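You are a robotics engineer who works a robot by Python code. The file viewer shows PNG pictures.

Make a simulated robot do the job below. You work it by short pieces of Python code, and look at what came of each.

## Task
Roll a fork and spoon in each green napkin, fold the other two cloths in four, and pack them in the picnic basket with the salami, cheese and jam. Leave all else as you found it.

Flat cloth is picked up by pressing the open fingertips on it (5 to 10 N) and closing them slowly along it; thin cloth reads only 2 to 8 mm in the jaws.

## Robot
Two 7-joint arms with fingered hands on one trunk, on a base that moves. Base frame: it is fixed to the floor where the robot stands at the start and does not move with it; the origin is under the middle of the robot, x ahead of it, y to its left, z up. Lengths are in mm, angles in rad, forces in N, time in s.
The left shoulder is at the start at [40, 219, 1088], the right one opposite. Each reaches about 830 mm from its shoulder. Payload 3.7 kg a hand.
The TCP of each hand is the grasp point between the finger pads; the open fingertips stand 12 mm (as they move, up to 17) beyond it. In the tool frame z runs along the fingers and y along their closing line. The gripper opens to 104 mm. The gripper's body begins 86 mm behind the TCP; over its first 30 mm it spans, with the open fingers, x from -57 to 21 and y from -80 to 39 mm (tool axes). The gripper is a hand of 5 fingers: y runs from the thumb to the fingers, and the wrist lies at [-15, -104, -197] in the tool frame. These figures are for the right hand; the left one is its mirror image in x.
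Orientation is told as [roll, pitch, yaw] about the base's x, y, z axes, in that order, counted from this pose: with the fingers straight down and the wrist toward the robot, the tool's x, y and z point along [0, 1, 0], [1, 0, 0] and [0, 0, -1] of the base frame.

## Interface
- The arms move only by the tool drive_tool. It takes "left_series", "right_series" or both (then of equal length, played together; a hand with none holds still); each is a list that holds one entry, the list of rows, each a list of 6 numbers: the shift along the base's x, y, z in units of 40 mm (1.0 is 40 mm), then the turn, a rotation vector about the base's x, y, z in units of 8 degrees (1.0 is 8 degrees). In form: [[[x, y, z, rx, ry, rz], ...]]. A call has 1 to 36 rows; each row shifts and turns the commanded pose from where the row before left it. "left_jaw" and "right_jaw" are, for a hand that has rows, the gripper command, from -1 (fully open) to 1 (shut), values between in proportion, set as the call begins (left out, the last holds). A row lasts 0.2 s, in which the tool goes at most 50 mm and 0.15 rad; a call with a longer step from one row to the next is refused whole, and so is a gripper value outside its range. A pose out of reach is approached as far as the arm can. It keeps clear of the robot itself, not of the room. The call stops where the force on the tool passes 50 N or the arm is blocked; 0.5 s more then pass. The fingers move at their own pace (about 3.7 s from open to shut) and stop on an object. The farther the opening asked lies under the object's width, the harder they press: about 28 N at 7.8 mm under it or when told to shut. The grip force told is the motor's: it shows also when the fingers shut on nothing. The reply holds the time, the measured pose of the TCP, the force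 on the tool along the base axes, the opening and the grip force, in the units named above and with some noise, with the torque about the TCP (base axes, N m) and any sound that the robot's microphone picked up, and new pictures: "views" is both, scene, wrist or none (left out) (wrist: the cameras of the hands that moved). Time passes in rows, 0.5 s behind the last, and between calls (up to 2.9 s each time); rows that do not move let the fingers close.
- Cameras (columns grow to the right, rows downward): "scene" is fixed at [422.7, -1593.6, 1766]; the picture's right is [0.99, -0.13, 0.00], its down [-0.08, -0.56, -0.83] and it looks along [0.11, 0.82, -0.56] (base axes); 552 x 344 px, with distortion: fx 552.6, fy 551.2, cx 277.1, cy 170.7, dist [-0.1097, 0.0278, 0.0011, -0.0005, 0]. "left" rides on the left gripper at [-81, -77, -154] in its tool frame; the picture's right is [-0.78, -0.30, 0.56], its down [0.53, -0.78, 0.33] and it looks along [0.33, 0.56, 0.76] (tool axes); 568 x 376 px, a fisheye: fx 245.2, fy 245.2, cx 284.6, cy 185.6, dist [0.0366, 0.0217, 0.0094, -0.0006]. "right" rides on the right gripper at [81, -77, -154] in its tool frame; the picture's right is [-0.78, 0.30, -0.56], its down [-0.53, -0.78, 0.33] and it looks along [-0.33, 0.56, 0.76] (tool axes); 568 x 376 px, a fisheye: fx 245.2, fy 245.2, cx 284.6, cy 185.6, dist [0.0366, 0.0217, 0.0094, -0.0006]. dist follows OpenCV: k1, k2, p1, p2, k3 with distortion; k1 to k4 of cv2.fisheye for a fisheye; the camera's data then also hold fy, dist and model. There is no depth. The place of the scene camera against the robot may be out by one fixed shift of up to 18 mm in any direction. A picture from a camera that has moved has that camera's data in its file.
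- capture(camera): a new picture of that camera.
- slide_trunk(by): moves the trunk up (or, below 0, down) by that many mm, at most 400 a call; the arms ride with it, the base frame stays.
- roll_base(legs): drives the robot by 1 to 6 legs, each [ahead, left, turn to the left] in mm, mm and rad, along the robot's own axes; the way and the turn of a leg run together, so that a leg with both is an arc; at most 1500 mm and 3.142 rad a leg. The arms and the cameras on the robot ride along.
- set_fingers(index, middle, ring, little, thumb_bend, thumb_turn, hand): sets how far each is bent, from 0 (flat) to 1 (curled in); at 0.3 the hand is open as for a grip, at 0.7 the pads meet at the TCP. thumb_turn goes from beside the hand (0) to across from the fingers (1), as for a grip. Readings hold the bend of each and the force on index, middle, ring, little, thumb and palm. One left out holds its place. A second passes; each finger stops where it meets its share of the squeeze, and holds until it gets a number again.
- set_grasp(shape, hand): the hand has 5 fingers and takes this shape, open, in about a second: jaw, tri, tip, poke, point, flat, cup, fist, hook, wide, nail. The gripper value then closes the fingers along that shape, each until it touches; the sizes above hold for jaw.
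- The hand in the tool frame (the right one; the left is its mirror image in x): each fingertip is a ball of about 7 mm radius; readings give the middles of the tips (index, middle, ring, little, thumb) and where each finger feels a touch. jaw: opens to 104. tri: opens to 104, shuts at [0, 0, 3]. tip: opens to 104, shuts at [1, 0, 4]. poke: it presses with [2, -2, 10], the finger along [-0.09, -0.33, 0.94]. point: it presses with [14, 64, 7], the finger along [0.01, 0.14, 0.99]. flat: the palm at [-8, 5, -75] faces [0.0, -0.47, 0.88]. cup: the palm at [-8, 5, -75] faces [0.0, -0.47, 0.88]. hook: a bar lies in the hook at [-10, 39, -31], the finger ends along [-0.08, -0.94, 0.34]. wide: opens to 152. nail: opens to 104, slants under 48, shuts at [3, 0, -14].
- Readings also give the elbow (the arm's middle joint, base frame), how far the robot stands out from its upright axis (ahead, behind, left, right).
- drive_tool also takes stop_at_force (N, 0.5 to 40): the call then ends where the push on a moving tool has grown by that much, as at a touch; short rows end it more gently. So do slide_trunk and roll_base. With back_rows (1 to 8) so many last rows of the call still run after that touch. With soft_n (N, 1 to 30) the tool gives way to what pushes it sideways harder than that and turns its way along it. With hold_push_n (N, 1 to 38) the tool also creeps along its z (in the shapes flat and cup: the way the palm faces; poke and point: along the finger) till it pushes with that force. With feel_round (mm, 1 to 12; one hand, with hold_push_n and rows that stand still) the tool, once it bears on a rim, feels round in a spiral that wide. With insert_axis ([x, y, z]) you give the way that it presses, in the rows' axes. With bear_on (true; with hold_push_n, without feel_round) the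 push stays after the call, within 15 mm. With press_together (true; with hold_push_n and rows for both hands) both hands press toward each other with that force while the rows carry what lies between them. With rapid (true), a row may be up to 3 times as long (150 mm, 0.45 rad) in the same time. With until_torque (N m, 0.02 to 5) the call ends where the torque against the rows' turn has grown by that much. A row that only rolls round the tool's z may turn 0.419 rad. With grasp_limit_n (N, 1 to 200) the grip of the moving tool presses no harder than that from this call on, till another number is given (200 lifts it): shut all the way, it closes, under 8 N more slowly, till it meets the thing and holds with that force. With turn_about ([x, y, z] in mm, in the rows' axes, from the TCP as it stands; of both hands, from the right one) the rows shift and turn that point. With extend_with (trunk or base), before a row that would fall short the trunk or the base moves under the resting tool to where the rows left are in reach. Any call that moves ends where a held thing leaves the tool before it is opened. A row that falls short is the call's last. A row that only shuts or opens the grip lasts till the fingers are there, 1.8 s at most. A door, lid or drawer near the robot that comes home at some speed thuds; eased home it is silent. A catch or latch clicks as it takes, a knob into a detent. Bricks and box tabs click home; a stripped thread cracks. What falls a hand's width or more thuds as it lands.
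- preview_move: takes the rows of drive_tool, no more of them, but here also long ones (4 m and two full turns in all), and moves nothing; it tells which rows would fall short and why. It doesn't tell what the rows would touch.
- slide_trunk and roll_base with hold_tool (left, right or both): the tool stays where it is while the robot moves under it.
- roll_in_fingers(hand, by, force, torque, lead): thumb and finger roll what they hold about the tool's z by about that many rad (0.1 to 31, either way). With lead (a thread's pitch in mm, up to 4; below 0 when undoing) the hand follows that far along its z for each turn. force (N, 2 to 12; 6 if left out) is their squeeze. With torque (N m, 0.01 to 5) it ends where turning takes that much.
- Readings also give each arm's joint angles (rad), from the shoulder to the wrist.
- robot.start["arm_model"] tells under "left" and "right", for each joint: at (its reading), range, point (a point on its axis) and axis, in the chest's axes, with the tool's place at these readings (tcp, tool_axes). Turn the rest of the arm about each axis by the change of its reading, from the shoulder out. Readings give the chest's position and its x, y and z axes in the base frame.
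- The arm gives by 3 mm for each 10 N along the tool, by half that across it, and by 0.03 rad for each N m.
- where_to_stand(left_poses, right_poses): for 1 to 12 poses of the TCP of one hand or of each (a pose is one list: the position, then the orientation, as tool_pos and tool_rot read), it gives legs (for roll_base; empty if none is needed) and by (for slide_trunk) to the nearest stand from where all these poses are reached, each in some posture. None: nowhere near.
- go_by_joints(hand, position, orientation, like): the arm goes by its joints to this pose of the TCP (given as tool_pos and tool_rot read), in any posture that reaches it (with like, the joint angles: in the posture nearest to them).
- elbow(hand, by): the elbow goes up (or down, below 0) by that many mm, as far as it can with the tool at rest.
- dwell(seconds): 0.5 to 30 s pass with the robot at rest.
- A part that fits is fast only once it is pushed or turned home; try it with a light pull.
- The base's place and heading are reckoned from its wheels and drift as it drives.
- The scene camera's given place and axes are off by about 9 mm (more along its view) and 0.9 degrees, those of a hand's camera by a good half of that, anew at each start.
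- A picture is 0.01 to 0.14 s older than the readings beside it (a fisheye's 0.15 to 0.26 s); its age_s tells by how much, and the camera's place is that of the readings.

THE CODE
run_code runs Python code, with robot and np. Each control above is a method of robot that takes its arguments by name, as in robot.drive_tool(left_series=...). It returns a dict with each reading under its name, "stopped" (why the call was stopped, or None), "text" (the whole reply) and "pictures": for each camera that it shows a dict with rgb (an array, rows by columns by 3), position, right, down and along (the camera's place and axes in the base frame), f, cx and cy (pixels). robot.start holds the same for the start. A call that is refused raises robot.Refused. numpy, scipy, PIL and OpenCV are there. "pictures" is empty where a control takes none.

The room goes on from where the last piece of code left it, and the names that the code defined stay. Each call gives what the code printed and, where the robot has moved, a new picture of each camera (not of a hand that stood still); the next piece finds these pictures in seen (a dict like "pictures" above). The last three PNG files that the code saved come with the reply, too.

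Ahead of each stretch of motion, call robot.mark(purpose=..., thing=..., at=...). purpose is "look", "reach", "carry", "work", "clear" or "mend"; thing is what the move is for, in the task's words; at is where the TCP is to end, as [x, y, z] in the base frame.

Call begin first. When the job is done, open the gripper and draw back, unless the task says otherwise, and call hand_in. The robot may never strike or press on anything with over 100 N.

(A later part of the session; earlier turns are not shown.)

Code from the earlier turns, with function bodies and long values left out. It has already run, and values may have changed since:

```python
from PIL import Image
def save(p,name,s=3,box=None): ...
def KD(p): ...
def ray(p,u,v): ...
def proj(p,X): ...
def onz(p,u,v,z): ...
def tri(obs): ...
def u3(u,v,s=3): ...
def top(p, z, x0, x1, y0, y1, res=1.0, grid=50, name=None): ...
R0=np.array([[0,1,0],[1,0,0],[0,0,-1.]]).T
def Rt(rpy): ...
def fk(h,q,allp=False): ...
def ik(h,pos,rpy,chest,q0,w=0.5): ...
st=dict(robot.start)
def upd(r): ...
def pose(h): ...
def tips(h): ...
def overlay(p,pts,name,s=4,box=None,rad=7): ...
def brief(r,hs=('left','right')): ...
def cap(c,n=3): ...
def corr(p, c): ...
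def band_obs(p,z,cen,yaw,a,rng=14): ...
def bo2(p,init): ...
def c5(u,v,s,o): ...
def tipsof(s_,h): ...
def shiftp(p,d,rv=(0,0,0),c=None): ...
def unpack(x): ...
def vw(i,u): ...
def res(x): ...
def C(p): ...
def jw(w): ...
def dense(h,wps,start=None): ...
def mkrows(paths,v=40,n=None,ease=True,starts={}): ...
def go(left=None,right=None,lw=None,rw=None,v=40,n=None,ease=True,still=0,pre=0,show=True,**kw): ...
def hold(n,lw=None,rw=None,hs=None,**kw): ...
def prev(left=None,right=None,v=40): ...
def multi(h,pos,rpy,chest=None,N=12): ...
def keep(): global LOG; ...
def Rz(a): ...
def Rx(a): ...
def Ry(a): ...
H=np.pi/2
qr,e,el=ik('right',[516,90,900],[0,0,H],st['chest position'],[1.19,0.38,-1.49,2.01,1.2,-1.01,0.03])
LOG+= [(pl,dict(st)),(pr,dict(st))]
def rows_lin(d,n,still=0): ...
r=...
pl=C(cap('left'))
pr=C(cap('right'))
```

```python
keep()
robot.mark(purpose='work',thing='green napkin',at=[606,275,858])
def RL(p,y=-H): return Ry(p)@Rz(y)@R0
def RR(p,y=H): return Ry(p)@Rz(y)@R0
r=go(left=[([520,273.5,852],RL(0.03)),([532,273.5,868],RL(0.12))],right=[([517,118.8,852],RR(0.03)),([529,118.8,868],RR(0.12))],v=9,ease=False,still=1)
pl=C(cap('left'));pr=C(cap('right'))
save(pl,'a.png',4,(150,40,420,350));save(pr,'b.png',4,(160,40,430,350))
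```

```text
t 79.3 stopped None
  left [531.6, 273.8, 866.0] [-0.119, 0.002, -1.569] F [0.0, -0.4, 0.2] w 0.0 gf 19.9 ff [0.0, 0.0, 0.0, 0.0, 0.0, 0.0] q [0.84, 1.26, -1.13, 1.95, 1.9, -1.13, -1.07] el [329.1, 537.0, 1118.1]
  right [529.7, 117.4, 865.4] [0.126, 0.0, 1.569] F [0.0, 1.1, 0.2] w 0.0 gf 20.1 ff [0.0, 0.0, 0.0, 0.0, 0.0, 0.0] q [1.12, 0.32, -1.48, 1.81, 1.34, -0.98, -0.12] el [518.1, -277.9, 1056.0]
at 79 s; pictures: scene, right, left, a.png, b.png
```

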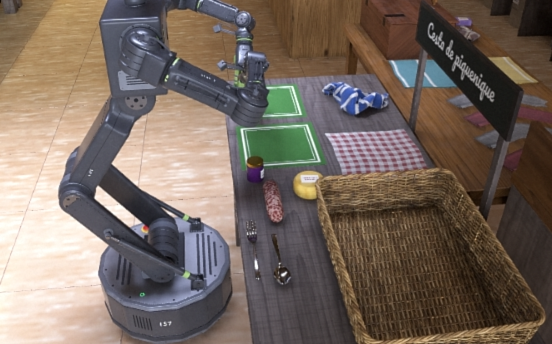

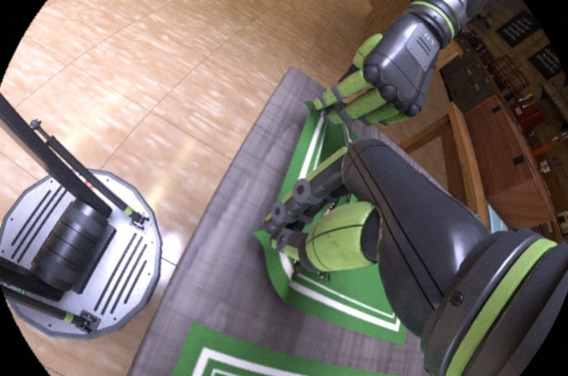

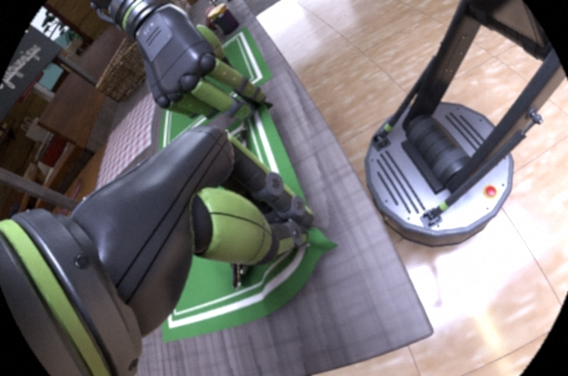

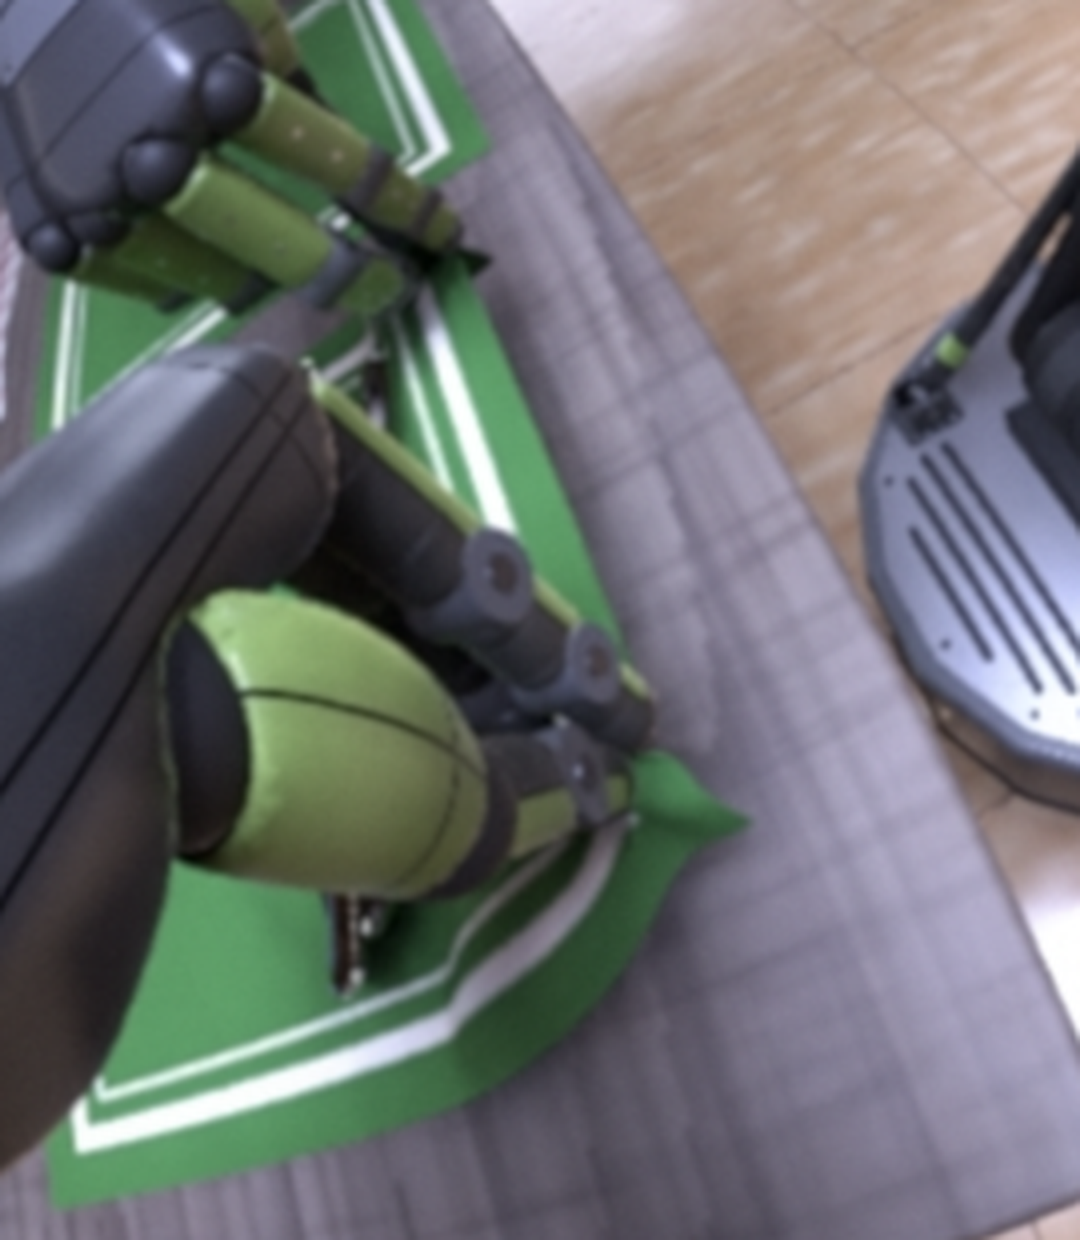

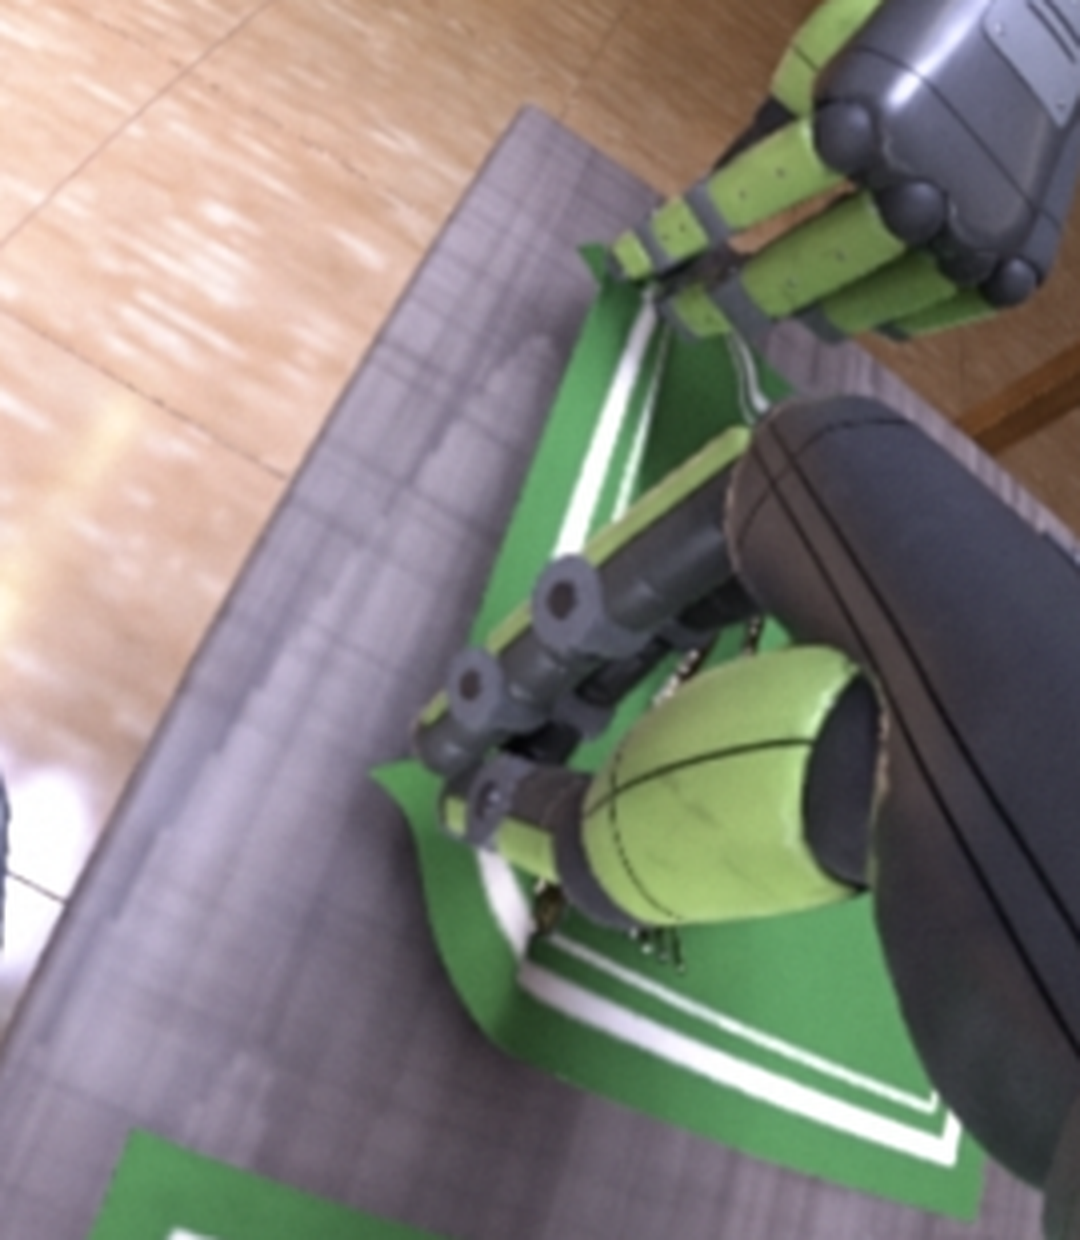

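```python
keep()
r=go(left=[([552,274,879],RL(0.28)),([585,274,880],RL(0.48)),([613,274,862],RL(0.62))],right=[([549,118,879],RR(0.28)),([582,118,880],RR(0.48)),([610,118,861],RR(0.62))],v=22,still=1)
pl=C(cap('left'));pr=C(cap('right'))
save(pl,'a.png',4,(150,40,420,350));save(pr,'b.png',4,(160,40,430,350));save(cap('scene'),'c.png',8,(215,55,325,135))
```

```text
t 82.0 stopped None
  left [612.5, 274.1, 861.9] [-0.62, 0.003, -1.574] F [0.2, 0.1, 0.2] w 0.0 gf 20.6 ff [0.0, 0.1, 0.1, 0.1, 0.1, 0.1] q [1.05, 0.74, -1.19, 1.08, 2.03, -1.73, -1.07] el [455.9, 441.0, 1071.1]
  right [608.9, 118.0, 861.1] [0.618, 0.004, 1.573] F [-0.7, 2.1, 0.0] w 0.0 gf 20.1 ff [0.0, 0.0, 0.0, 0.0, 0.0, 0.0] q [1.11, 0.05, -1.3, 0.94, 1.92, -1.37, -0.65] el [527.0, -194.0, 1049.9]
at 82 s; pictures: scene, right, left, a.png, b.png, c.png
```

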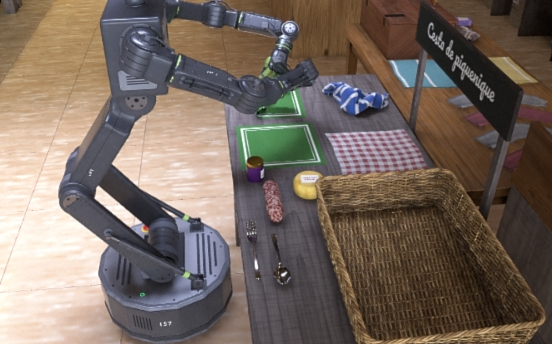

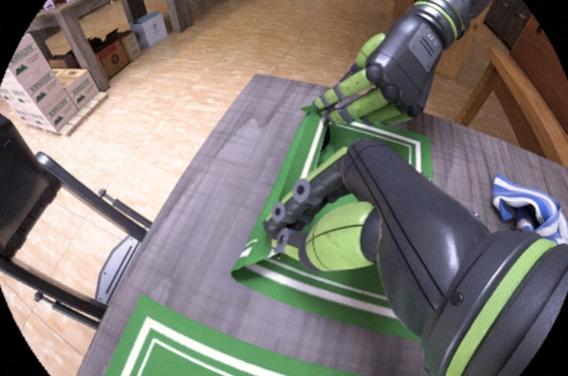

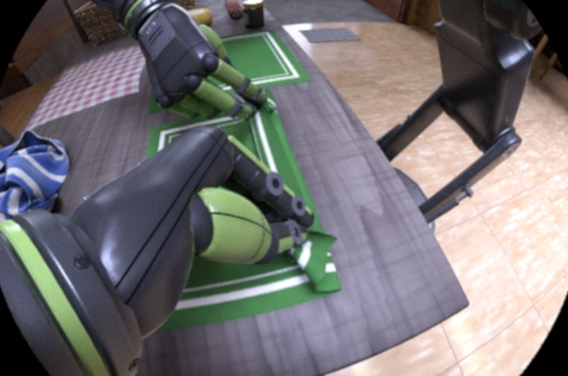

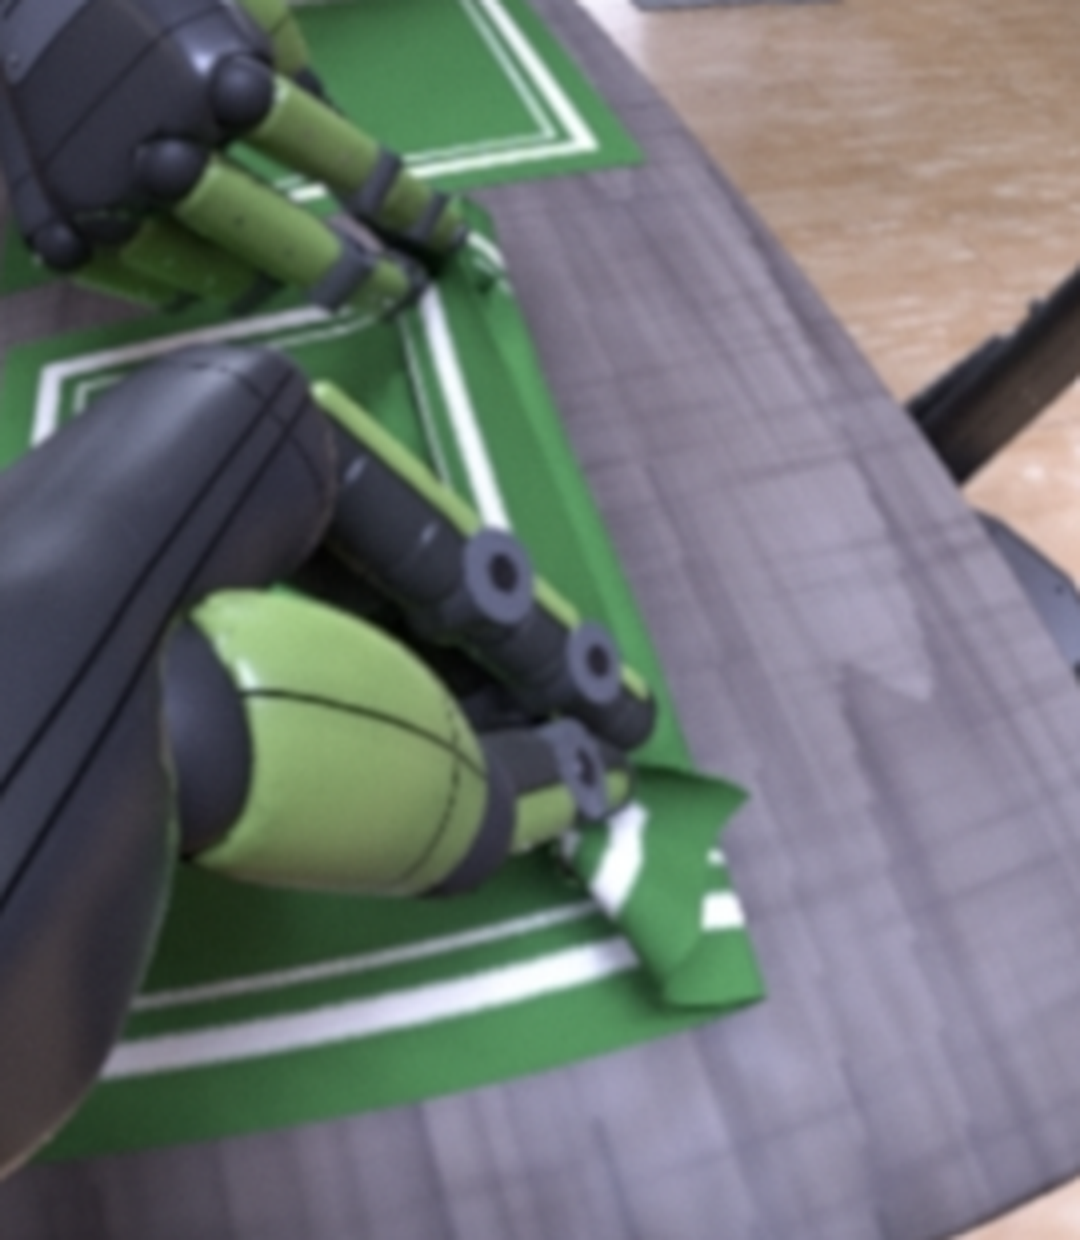

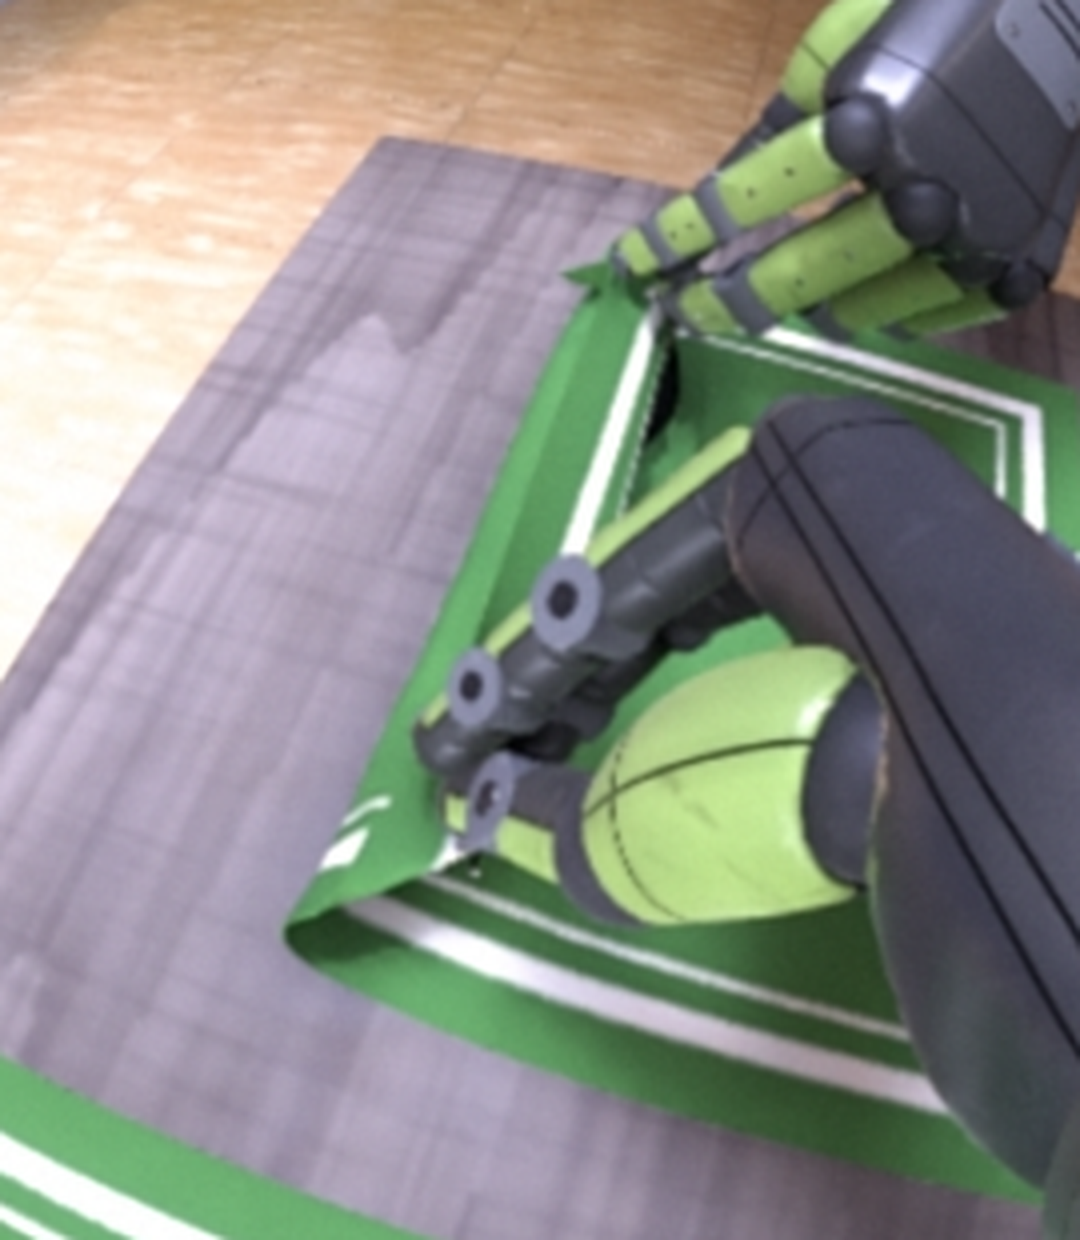

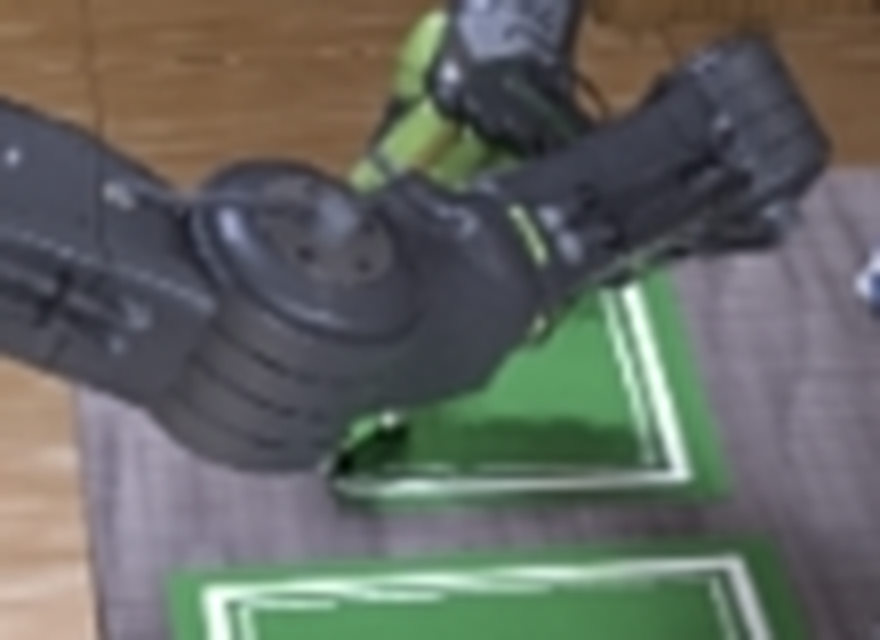

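```python
keep()
top(pl,823,480,800,40,360,0.33,20,name='a.png');top(pr,823,480,800,40,360,0.33,20,name='b.png');print(pl['position'],pr['position'],tips('left'),tips('right'))
```

```text
[ 638.651  346.966 1020.707] [ 631.922   42.774 1031.536] [[601.115 273.026 865.23 ]
 [616.941 273.609 854.181]
 [670.57  278.199 900.208]
 [683.745 279.466 897.32 ]
 [609.87  280.217 858.895]] [[598.958 115.991 864.375]
 [612.357 120.57  851.635]
 [666.552 113.88  899.4  ]
 [679.931 112.099 896.647]
 [606.868 110.081 857.558]]
at 82 s; pictures: a.png, b.png
```

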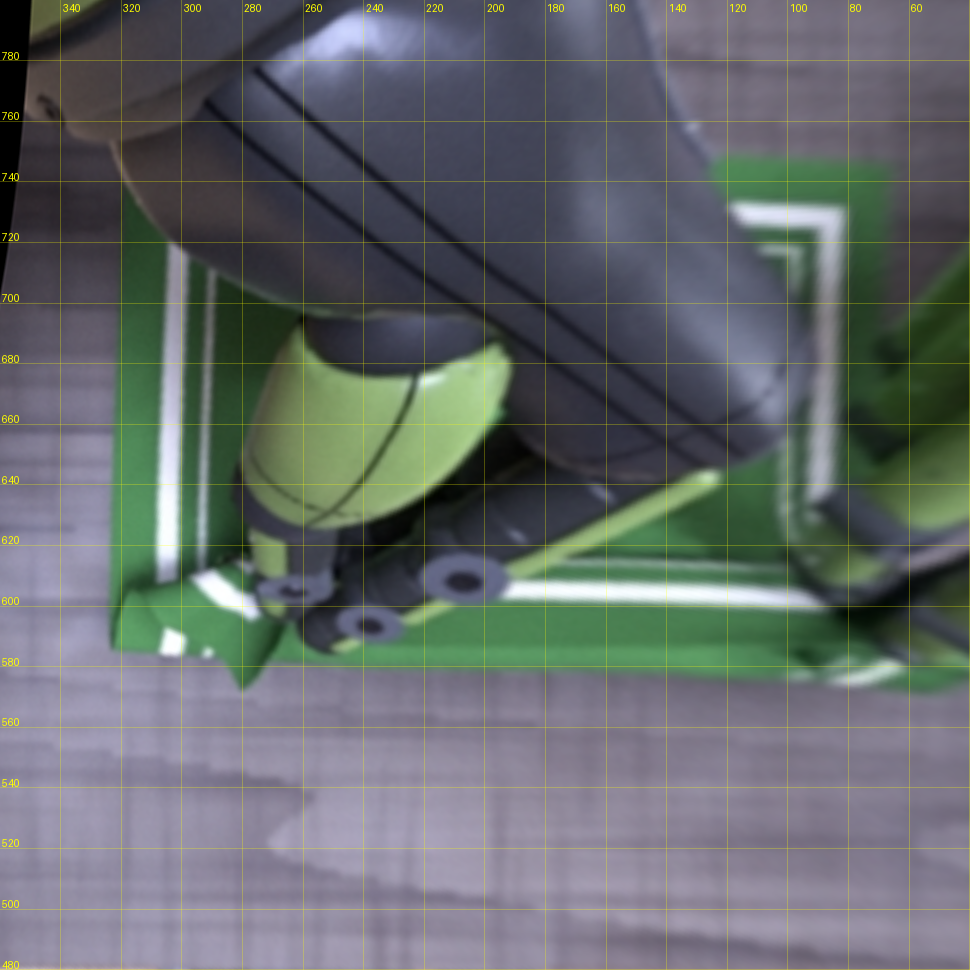

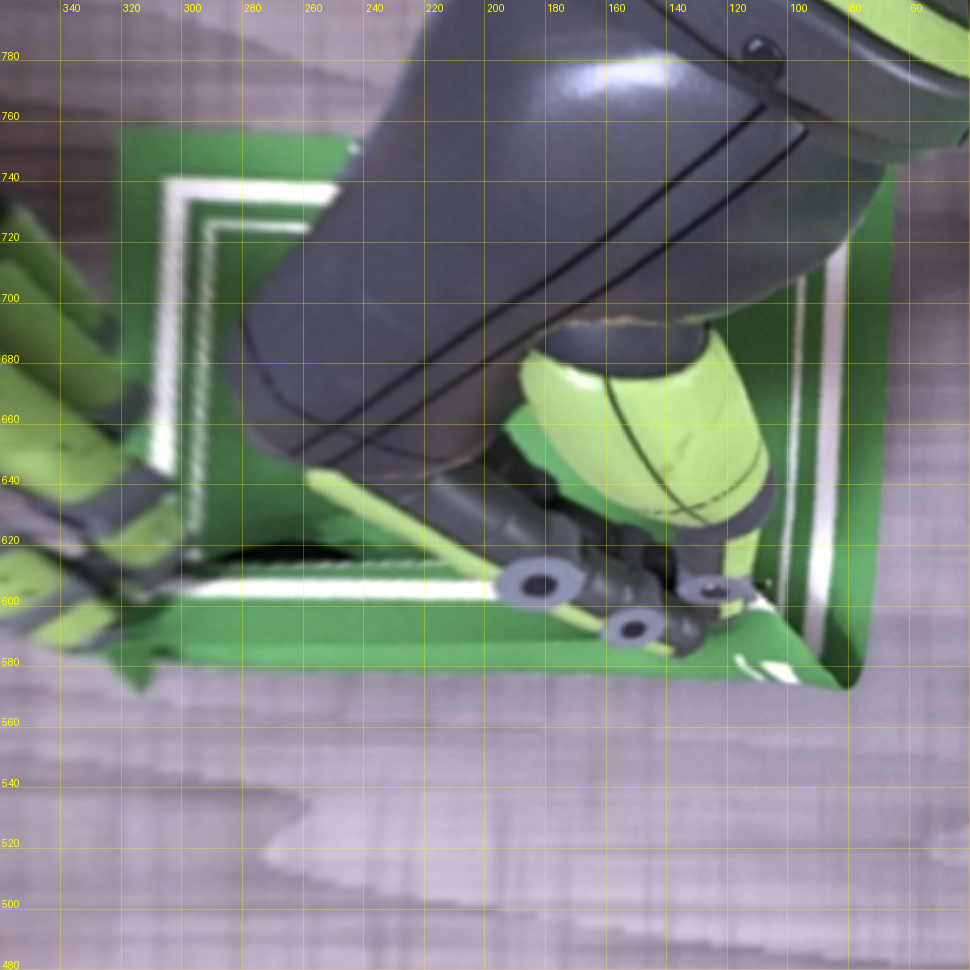

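```python
robot.mark(purpose='clear',thing='green napkin',at=[690,290,900])
r=go(left=[([614,281,861],None)],right=[([611,111,860],None)],lw=30,rw=30,n=3,ease=False,still=2)
r=go(left=[([630,283,888],RL(0.5)),([690,288,905],RL(0.1))],right=[([627,109,888],RR(0.5)),([688,103,905],RR(0.1))],v=40,still=2)
pl=C(cap('left'));pr=C(cap('right'))
top(pl,835,480,800,40,360,0.33,20,name='a.png');top(pr,835,480,800,40,360,0.33,20,name='b.png');save(cap('scene'),'c.png',8,(215,55,325,135))
```

```text
t 83.3 stopped None
  left [614.9, 280.7, 860.8] [-0.62, 0.003, -1.574] F [0.2, 0.6, 0.2] w 31.0 gf 0.0 ff [0.0, 0.0, 0.0, 0.0, 0.0, 0.0] q [1.05, 0.74, -1.19, 1.06, 2.02, -1.74, -1.09] el [457.0, 441.0, 1072.0]
  right [612.3, 110.4, 859.5] [0.618, 0.004, 1.573] F [-0.6, 1.8, 0.4] w 32.4 gf 0.0 ff [0.0, 0.0, 0.0, 0.0, 0.1, 0.1] q [1.11, 0.06, -1.29, 0.93, 1.92, -1.38, -0.66] el [527.1, -197.9, 1049.9]
t 85.2 stopped None
  left [689.9, 287.9, 905.1] [-0.1, -0.004, -1.569] F [-0.2, -0.2, 0.2] w 30.8 gf 0.1 ff [0.0, 0.0, 0.1, 0.0, 0.0, 0.1] q [1.11, 0.87, -1.09, 1.28, 1.9, -1.46, -1.22] el [438.9, 471.1, 1099.9]
  right [686.9, 102.7, 904.9] [0.101, 0.002, 1.569] F [-0.2, 0.3, 0.3] w 32.4 gf 0.0 ff [0.0, 0.1, 0.0, 0.1, 0.0, 0.1] q [1.25, 0.18, -1.33, 1.22, 1.67, -1.14, -0.64] el [541.0, -237.0, 1094.0]
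at 85 s; pictures: scene, right, left, a.png, b.png, c.png
```

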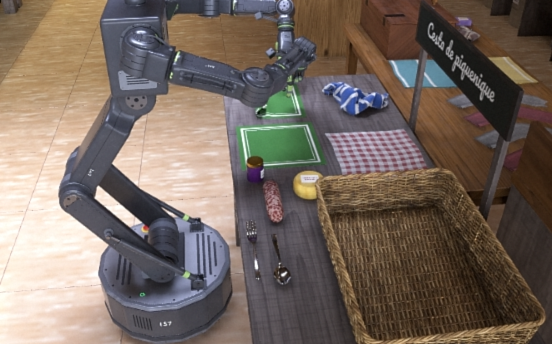

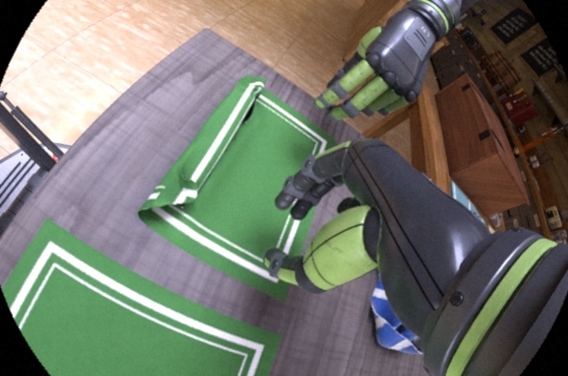

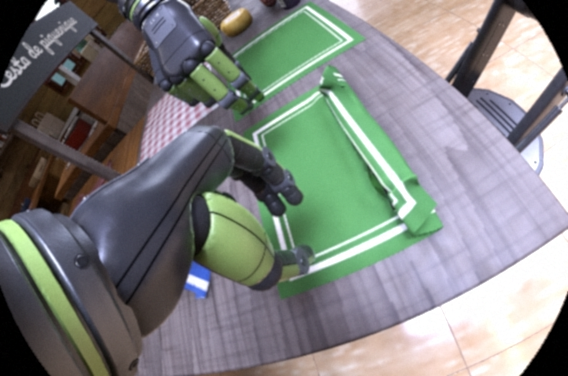

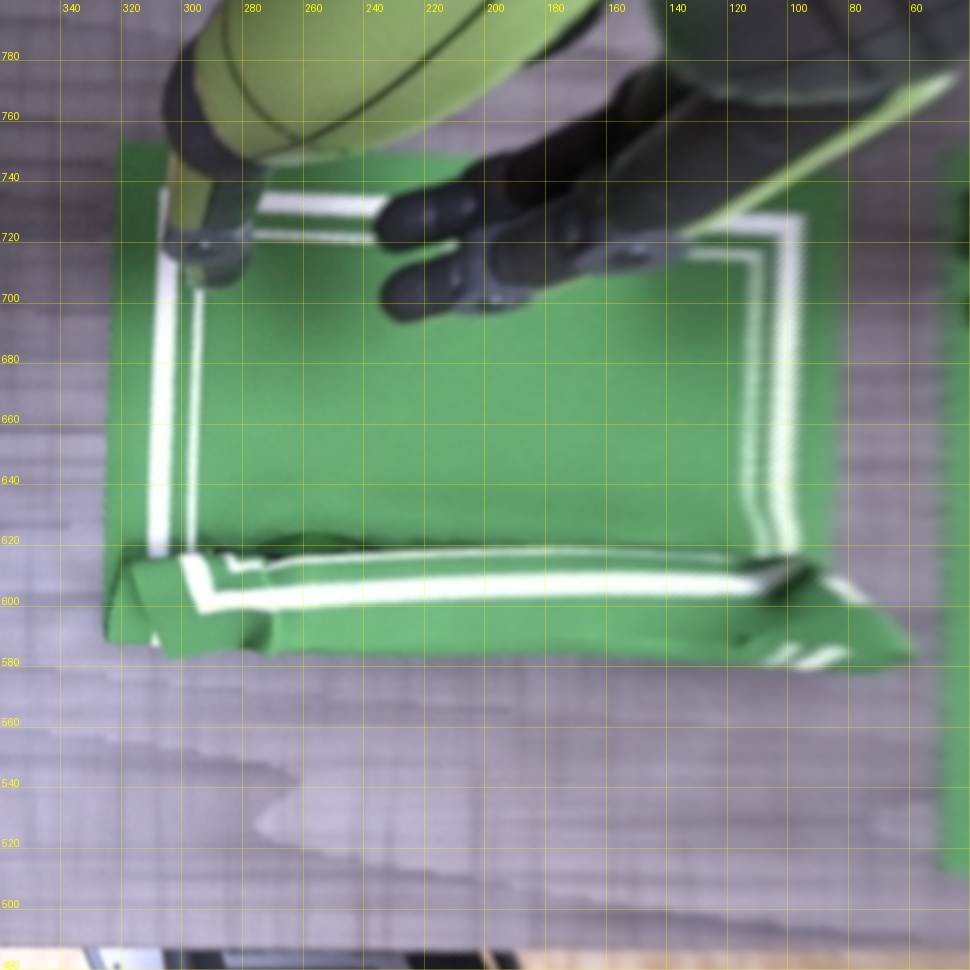

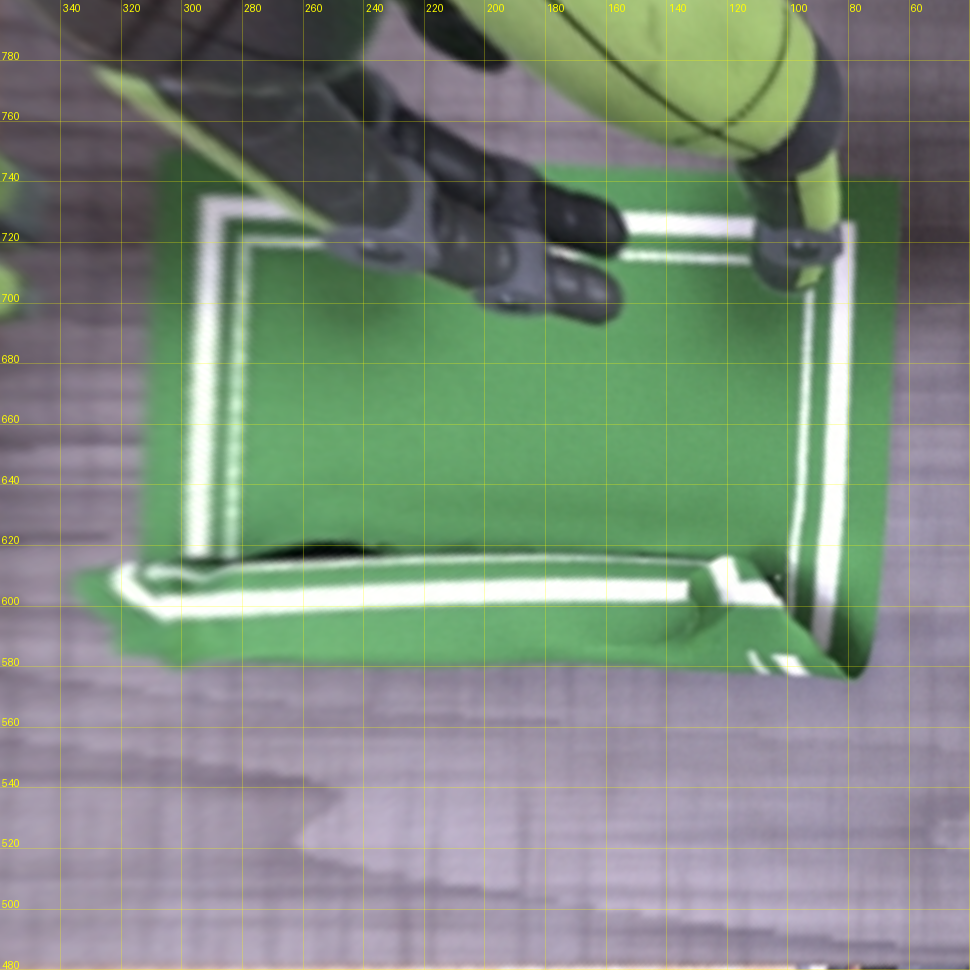

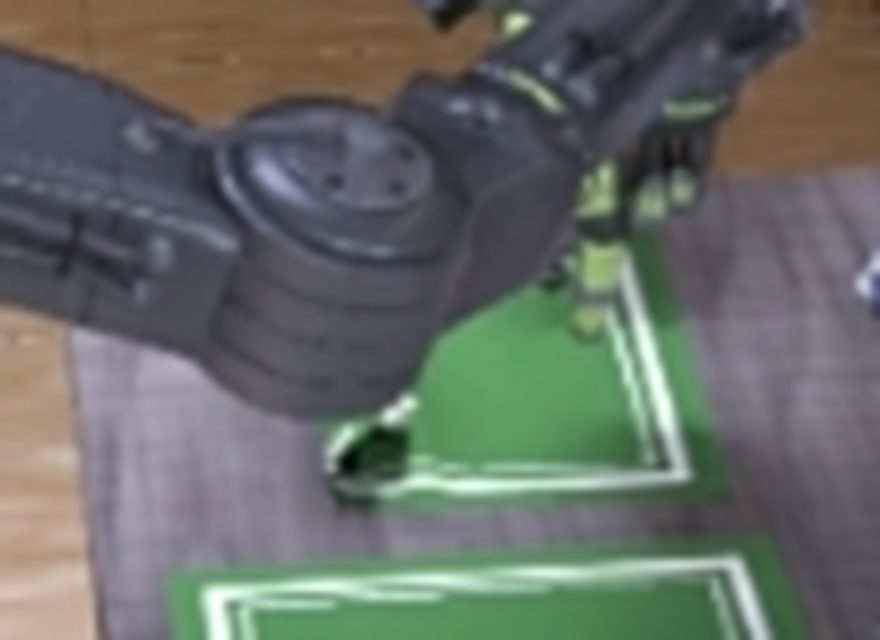

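```python
keep();PA=(pl,pr)
robot.mark(purpose='work',thing='green napkin',at=[650,255,845])
r=go(left=[([600,262,895],RL(0)),([556,254,872],RL(0))],right=[([598,128,895],RR(0)),([554,138,872],RR(0))],lw=48,rw=48,v=35,still=2)
pl=C(cap('left'));pr=C(cap('right'))
ims=[top(q,845,540,660,50,350,0.25,10) for q in (PA[0],pl,PA[1],pr)]
W=Image.new('RGB',(ims[0].size[0],ims[0].size[1]*4))
for i,m in enumerate(ims): W.paste(m,(0,i*m.size[1]))
W.save('a.png');print([q['position'].round() for q in (PA[0],pl,PA[1],pr)])
```

```text
t 87.5 stopped None
  left [555.2, 256.2, 871.5] [0.002, -0.004, -1.564] F [0.3, 5.7, 0.4] w 47.2 gf 0.1 ff [0.0, 0.0, 0.1, 0.0, 0.0, 0.0] q [0.85, 1.24, -1.12, 1.98, 1.82, -1.05, -1.04] el [335.0, 534.1, 1113.8]
  right [554.4, 136.8, 871.9] [-0.002, -0.003, 1.573] F [-0.2, -5.7, -0.1] w 47.2 gf 0.1 ff [0.0, 0.0, 0.0, 0.0, 0.1, 0.0] q [1.17, 0.26, -1.51, 1.78, 1.24, -0.96, -0.09] el [528.1, -260.9, 1067.9]
[array([ 634.,  362., 1055.]), array([ 484.,  330., 1015.]), array([ 622.,   27., 1064.]), array([ 473.,   60., 1023.])]
at 87 s; pictures: scene, right, left, a.png
```

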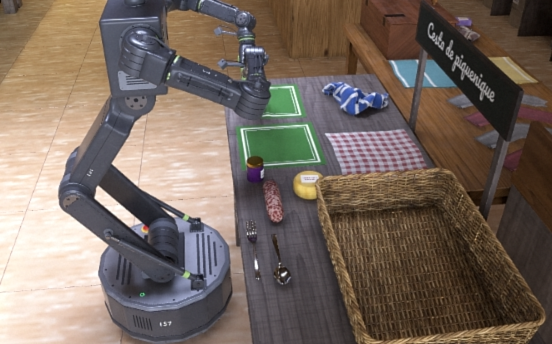

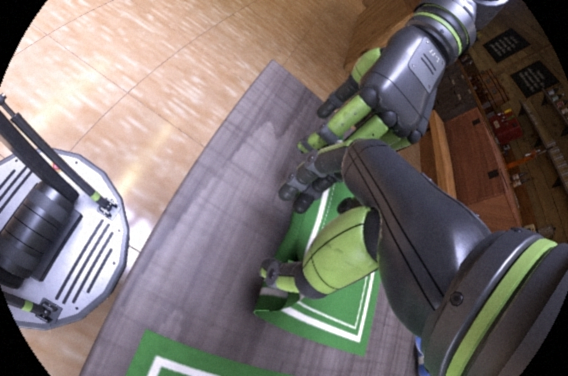

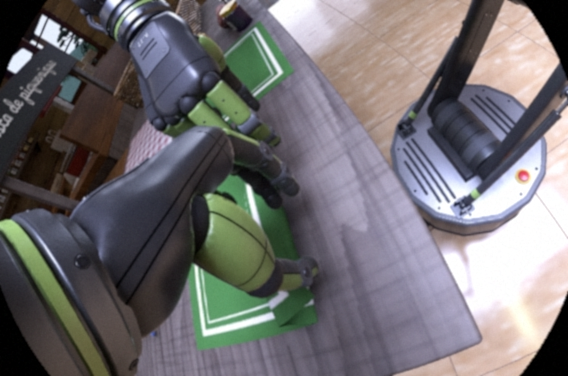

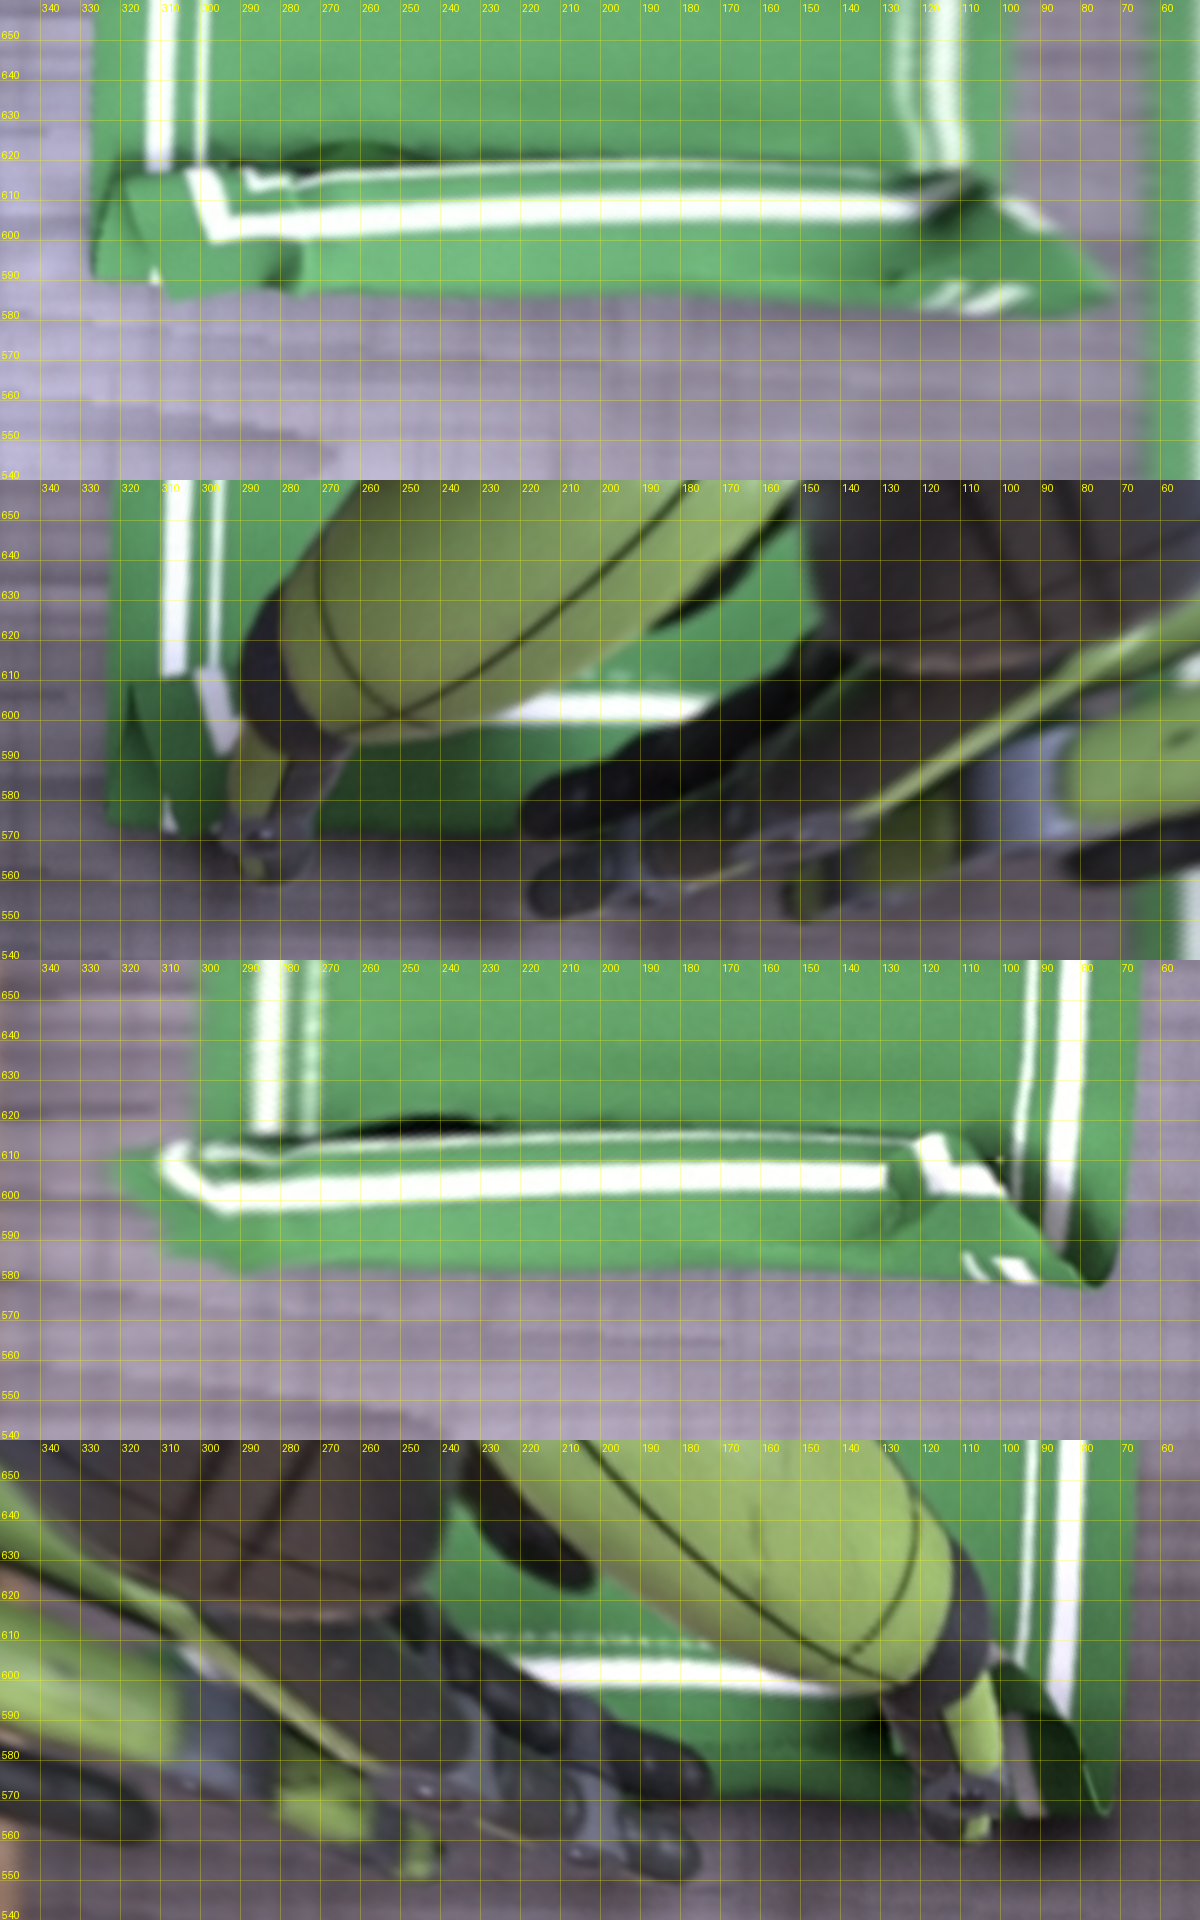

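```python
keep()
r=go(left=[([562,265,858],RL(0)),([568,265,849],RL(0))],right=[([560,128,858],RR(0)),([566,128,849],RR(0))],v=15,ease=False)
r=go(left=[([615,265,848.5],RL(0))],right=[([613,128,848.5],RR(0))],v=5,ease=False,stop_at_force=3)
pl=C(cap('left'));pr=C(cap('right'))
save(pl,'a.png',4,(150,40,420,350));save(pr,'b.png',4,(160,40,430,350))
```

```text
t 88.4 stopped None
  left [569.0, 263.0, 849.4] [-0.009, 0.004, -1.578] F [-0.1, 0.1, 0.1] w 48.6 gf 0.0 ff [0.0, 0.0, 0.0, 0.1, 0.1, 0.0] q [0.84, 1.18, -1.14, 1.89, 1.82, -1.06, -1.1] el [345.0, 528.1, 1102.0]
  right [566.6, 129.9, 849.7] [-0.002, -0.002, 1.574] F [0.0, 0.3, -0.1] w 48.8 gf 0.0 ff [0.1, 0.0, 0.1, 0.0, 0.1, 0.0] q [1.16, 0.28, -1.54, 1.72, 1.26, -0.9, -0.16] el [525.0, -265.0, 1063.0]
t 90.9 stopped None
  left [614.9, 265.4, 848.1] [0.006, 0.0, -1.573] F [-0.4, -0.3, 0.2] w 48.2 gf 0.1 ff [0.1, 0.0, 0.0, 0.0, 0.0, 0.0] q [0.88, 1.08, -1.12, 1.71, 1.83, -1.13, -1.16] el [372.9, 510.9, 1087.9]
  right [611.6, 128.2, 848.0] [0.002, -0.002, 1.569] F [-0.1, 0.4, 0.0] w 48.6 gf 0.0 ff [0.0, 0.1, 0.1, 0.0, 0.0, 0.0] q [1.17, 0.24, -1.5, 1.55, 1.38, -0.91, -0.34] el [528.9, -255.0, 1065.9]
at 91 s; pictures: scene, right, left, a.png, b.png
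```

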